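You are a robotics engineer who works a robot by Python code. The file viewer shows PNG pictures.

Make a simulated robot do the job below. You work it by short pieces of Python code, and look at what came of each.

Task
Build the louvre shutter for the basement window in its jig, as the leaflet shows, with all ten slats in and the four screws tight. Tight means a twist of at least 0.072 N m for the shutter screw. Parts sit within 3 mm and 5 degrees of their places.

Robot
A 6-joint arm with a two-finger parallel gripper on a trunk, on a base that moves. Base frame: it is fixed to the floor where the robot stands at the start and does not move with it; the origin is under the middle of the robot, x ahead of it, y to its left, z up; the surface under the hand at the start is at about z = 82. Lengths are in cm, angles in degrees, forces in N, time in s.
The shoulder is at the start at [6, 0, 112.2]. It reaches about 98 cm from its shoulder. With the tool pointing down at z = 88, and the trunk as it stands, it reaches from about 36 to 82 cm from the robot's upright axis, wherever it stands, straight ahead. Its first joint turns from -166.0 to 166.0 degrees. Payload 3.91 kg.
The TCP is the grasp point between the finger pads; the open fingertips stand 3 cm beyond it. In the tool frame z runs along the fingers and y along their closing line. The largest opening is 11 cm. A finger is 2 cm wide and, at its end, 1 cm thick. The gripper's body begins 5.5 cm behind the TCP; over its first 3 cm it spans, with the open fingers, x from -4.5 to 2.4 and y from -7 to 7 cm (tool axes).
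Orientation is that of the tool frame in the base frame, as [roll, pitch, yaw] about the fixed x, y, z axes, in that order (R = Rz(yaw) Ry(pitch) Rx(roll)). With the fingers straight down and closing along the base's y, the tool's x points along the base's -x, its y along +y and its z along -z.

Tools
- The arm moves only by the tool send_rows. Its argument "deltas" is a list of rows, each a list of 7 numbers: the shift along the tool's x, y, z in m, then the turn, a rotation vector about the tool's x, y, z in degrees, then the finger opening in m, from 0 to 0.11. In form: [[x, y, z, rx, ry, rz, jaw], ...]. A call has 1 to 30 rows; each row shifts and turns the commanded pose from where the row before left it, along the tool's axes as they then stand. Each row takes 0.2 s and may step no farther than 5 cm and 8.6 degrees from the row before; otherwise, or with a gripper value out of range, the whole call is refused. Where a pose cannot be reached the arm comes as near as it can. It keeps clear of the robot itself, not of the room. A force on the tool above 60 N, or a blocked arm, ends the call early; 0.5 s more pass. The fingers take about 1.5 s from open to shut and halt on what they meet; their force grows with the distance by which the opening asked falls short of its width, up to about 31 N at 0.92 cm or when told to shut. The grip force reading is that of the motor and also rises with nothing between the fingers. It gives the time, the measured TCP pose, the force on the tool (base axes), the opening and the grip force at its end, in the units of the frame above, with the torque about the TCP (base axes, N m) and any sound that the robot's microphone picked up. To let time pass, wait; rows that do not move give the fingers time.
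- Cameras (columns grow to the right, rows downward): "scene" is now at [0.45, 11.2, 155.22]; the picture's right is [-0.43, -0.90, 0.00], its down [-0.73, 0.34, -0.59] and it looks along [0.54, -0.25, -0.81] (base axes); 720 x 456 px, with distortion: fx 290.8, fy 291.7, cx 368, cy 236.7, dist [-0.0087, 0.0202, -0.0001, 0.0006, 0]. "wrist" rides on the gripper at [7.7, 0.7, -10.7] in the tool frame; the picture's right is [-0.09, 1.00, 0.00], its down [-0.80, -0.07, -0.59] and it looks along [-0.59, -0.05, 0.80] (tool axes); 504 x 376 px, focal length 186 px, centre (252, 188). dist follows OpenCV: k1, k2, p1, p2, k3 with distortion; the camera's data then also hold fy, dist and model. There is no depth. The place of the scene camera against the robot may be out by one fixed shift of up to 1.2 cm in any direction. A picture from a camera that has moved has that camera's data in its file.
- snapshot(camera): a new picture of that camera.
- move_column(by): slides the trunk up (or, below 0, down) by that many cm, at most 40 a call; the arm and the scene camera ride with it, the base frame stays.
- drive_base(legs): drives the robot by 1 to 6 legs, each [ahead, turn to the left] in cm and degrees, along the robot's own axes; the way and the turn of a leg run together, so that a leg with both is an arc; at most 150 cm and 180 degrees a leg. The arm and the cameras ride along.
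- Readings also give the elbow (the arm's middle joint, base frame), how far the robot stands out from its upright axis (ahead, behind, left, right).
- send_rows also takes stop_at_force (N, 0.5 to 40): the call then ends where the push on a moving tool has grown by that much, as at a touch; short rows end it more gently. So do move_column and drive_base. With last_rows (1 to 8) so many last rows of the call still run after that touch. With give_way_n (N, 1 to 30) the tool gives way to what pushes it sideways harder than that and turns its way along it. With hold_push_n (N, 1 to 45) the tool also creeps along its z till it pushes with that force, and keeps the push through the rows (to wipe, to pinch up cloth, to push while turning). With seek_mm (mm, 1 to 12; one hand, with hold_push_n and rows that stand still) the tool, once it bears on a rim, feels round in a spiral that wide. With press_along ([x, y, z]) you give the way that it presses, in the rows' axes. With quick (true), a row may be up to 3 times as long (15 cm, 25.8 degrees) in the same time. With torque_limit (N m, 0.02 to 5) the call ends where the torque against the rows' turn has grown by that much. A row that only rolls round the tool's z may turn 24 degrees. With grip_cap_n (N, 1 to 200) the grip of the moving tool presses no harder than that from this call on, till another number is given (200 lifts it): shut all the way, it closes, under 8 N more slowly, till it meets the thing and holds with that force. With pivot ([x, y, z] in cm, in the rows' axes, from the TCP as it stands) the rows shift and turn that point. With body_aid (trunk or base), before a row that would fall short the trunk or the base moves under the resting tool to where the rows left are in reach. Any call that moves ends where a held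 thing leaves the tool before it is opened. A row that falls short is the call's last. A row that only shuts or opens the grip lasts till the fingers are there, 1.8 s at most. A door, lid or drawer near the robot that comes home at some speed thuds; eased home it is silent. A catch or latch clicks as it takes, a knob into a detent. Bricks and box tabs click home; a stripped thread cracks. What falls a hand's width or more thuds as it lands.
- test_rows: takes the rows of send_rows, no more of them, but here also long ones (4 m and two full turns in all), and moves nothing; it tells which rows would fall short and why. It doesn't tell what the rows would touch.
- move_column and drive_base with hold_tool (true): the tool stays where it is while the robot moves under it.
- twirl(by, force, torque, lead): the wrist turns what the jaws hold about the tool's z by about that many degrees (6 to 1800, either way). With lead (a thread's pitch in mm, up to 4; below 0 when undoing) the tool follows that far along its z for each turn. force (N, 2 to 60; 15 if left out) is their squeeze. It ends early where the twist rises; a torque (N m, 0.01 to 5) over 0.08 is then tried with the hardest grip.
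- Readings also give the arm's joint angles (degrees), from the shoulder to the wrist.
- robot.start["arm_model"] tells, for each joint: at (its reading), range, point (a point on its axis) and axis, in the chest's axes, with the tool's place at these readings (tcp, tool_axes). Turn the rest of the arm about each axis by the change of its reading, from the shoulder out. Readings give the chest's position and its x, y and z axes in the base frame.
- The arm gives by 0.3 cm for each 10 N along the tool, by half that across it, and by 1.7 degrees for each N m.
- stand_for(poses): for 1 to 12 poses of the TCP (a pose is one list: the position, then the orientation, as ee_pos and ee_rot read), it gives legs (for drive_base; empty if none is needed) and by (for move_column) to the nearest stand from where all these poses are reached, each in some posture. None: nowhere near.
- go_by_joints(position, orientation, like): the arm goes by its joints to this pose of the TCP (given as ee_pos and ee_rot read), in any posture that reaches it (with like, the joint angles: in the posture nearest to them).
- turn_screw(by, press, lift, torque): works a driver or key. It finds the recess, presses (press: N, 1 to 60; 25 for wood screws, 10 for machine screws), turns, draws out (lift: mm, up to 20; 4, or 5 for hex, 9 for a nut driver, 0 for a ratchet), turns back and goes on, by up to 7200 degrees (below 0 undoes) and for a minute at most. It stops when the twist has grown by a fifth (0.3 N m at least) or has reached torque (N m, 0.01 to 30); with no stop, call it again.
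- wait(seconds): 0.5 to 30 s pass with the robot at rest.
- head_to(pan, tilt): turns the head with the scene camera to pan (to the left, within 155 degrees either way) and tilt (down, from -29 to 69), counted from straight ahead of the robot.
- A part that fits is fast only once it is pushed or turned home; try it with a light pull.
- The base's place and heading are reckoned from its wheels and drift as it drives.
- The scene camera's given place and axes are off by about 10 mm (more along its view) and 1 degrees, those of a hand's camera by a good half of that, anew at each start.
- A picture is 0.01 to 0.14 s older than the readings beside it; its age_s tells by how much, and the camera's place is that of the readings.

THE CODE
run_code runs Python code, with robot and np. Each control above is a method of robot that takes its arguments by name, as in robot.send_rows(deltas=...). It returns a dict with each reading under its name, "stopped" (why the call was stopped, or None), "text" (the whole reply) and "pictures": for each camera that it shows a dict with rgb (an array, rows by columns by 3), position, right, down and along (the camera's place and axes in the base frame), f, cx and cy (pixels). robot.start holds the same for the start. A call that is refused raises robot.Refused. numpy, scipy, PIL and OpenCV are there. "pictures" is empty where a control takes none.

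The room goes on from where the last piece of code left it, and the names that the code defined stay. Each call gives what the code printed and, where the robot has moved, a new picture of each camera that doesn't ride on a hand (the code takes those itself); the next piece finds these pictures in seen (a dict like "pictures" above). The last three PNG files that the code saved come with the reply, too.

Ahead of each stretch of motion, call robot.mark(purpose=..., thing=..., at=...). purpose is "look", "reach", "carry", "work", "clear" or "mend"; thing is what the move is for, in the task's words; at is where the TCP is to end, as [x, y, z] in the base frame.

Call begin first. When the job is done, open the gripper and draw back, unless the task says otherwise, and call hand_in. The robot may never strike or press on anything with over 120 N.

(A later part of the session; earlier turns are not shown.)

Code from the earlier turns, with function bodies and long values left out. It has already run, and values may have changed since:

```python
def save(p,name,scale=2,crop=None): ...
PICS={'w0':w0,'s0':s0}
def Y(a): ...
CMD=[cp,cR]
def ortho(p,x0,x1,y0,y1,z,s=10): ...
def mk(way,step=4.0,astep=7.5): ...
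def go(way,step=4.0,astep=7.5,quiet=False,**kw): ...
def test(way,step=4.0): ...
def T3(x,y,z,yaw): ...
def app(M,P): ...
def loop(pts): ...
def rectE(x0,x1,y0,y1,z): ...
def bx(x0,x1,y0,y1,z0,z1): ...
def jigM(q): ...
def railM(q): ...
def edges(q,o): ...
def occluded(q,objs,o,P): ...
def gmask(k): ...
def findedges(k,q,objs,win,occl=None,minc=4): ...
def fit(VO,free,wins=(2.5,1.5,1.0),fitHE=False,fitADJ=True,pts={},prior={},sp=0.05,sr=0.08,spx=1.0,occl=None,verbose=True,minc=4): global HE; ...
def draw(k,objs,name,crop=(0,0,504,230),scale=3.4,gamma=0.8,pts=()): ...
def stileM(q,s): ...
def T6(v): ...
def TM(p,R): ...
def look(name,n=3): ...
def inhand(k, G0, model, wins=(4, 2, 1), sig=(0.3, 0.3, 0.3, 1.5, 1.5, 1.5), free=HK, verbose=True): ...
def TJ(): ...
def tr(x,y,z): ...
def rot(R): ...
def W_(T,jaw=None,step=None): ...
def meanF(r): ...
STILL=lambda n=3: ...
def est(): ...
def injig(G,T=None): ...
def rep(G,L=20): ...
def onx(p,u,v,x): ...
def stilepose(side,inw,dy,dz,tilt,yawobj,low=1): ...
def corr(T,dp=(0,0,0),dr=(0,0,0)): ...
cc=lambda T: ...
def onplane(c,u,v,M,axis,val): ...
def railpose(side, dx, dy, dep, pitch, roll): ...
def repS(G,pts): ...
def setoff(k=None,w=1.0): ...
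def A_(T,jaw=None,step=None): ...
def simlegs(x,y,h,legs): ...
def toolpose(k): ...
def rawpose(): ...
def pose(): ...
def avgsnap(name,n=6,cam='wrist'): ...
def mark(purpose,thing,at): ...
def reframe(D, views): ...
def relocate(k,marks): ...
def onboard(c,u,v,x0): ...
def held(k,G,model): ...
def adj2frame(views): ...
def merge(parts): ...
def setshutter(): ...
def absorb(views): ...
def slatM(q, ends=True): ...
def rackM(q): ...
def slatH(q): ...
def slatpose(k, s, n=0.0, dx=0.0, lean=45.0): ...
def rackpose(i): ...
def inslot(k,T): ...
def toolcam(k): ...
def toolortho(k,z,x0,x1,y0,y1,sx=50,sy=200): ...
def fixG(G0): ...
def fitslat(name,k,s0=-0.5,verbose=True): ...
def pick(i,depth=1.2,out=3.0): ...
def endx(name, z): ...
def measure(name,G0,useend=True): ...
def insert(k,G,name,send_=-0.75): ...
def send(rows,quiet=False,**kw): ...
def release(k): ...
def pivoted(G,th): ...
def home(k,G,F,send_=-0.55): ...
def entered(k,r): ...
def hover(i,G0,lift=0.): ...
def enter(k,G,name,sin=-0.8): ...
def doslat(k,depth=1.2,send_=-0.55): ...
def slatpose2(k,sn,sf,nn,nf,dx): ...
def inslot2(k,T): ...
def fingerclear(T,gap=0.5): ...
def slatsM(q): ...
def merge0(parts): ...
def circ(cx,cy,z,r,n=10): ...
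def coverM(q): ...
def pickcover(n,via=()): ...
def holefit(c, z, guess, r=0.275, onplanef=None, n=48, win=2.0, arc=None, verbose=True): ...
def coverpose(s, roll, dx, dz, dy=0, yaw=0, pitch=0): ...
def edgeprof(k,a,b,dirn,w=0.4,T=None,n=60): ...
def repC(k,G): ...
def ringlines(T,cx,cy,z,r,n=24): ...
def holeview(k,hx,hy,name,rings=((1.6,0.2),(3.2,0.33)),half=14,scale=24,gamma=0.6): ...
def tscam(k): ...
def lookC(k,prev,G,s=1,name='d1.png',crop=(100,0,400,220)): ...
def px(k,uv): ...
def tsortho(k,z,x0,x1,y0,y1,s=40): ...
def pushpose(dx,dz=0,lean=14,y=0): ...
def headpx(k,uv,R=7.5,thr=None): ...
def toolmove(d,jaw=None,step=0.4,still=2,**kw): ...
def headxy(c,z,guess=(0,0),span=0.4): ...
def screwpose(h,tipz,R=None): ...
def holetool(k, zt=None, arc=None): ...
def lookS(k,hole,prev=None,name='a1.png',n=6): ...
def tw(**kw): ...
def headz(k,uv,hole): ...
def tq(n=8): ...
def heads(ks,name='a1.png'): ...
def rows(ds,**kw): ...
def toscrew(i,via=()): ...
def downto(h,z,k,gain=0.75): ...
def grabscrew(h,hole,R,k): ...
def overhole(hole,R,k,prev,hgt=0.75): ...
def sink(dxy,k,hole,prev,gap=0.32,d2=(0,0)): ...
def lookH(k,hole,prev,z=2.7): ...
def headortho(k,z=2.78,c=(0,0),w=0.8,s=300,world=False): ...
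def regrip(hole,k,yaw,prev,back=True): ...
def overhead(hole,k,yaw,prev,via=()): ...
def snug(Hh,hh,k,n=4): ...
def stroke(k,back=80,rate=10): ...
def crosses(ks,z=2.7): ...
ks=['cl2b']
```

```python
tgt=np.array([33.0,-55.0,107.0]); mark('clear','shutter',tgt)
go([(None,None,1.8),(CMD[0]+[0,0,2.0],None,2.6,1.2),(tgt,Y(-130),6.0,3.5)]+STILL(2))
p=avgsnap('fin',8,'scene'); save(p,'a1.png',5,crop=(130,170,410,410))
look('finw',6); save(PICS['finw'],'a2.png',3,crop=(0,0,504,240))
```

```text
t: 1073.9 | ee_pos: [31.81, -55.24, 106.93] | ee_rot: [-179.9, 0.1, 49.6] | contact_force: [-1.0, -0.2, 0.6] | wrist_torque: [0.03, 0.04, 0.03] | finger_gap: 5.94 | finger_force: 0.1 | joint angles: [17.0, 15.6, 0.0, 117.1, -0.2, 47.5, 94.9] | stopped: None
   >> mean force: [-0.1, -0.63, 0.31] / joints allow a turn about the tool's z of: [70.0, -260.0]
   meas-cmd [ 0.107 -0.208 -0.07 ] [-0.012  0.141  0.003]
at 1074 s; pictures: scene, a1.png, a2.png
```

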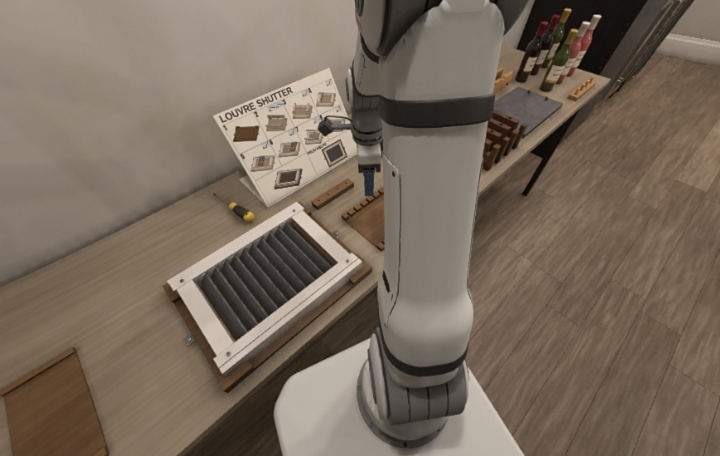

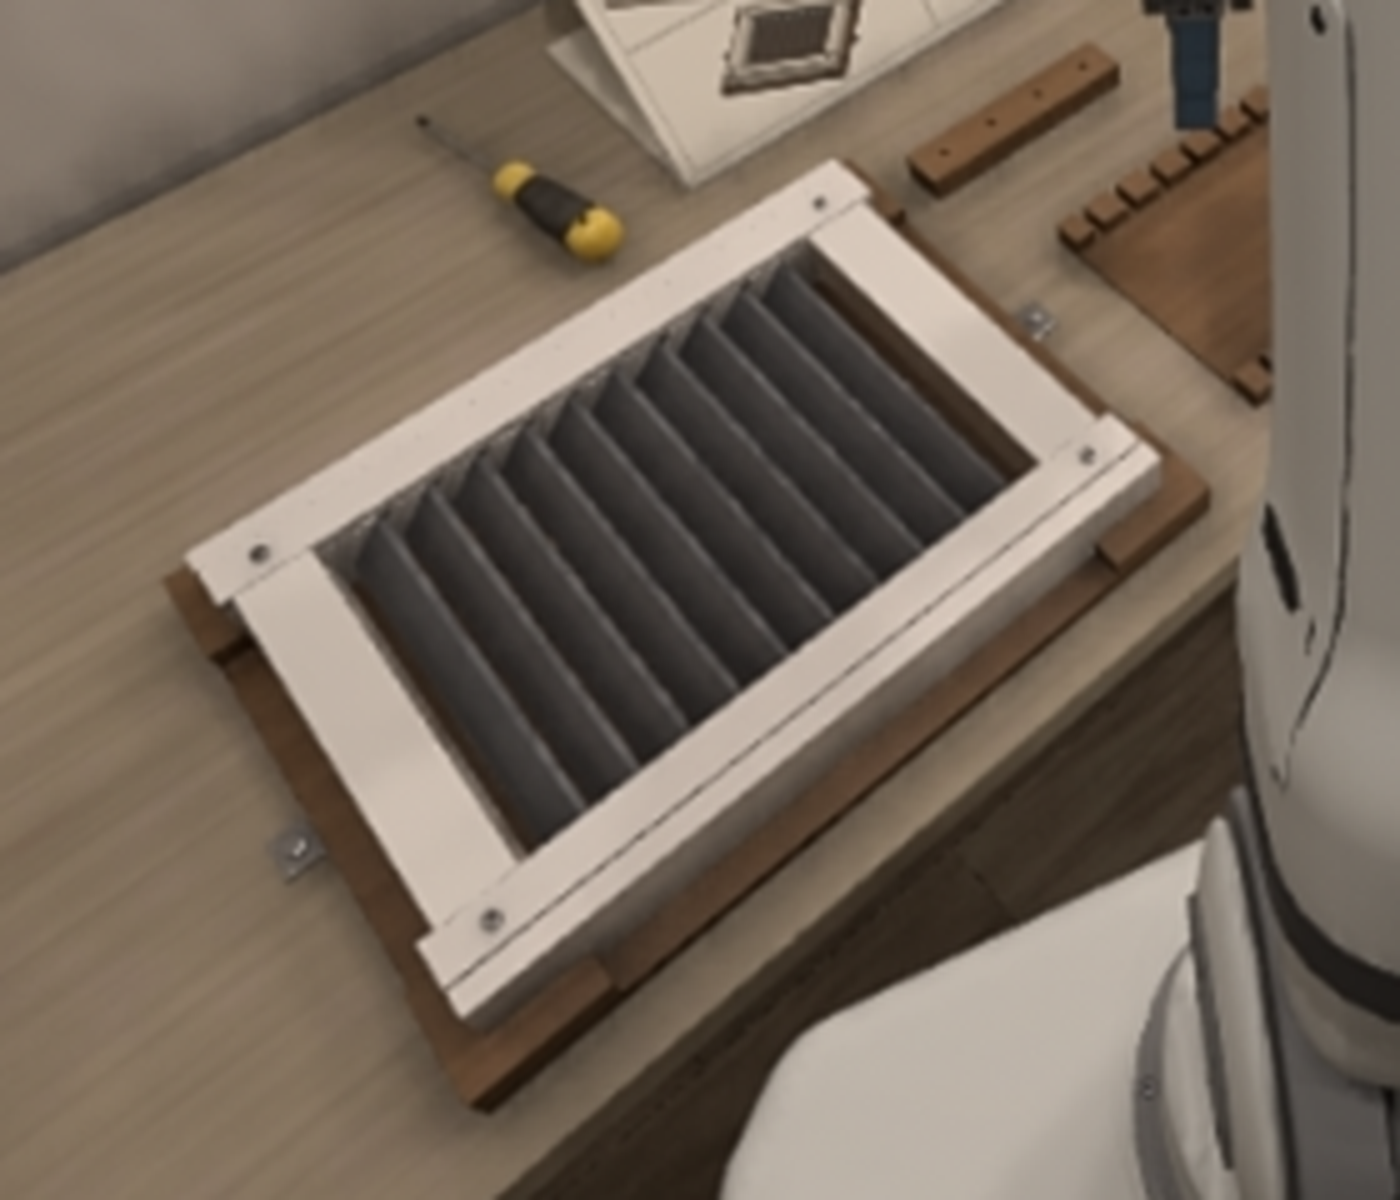

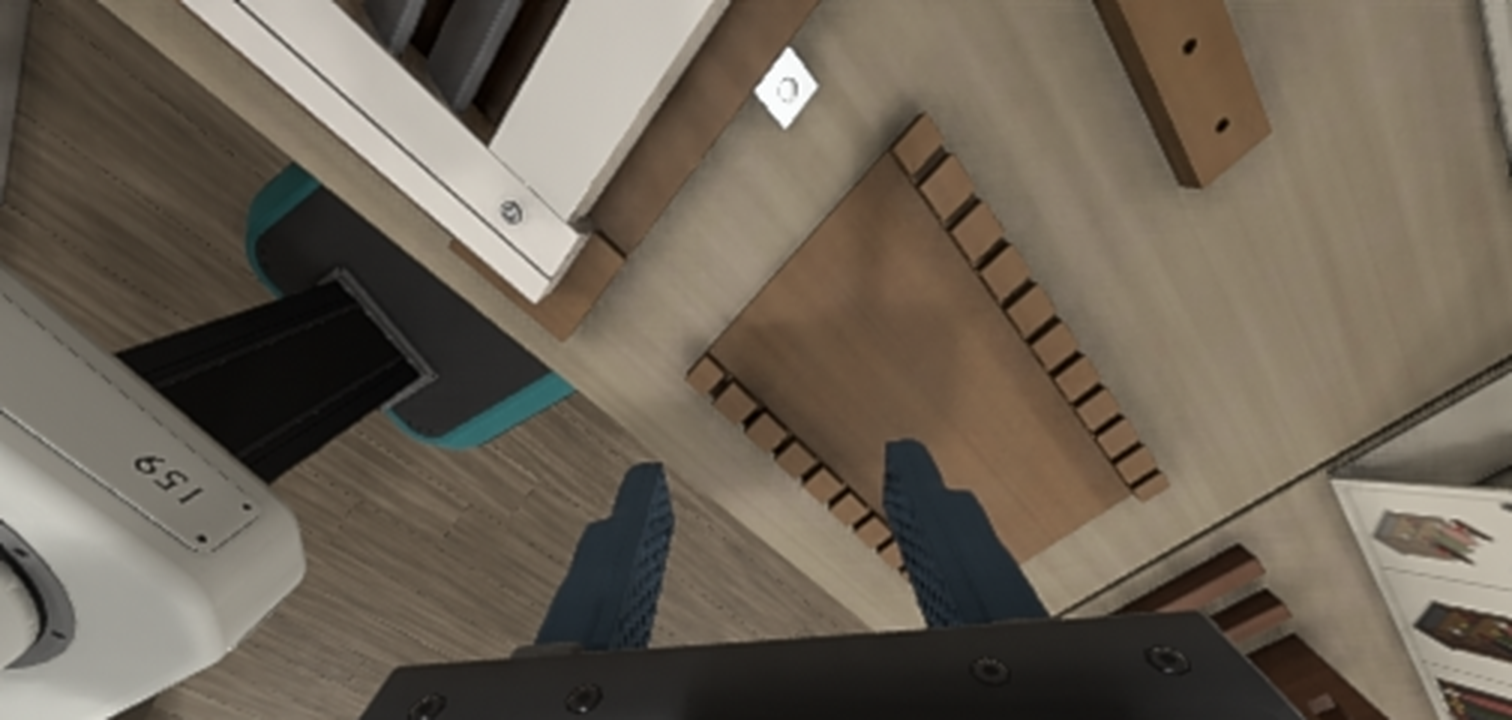

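Request:
hand_in()

```text
Handed in.
```

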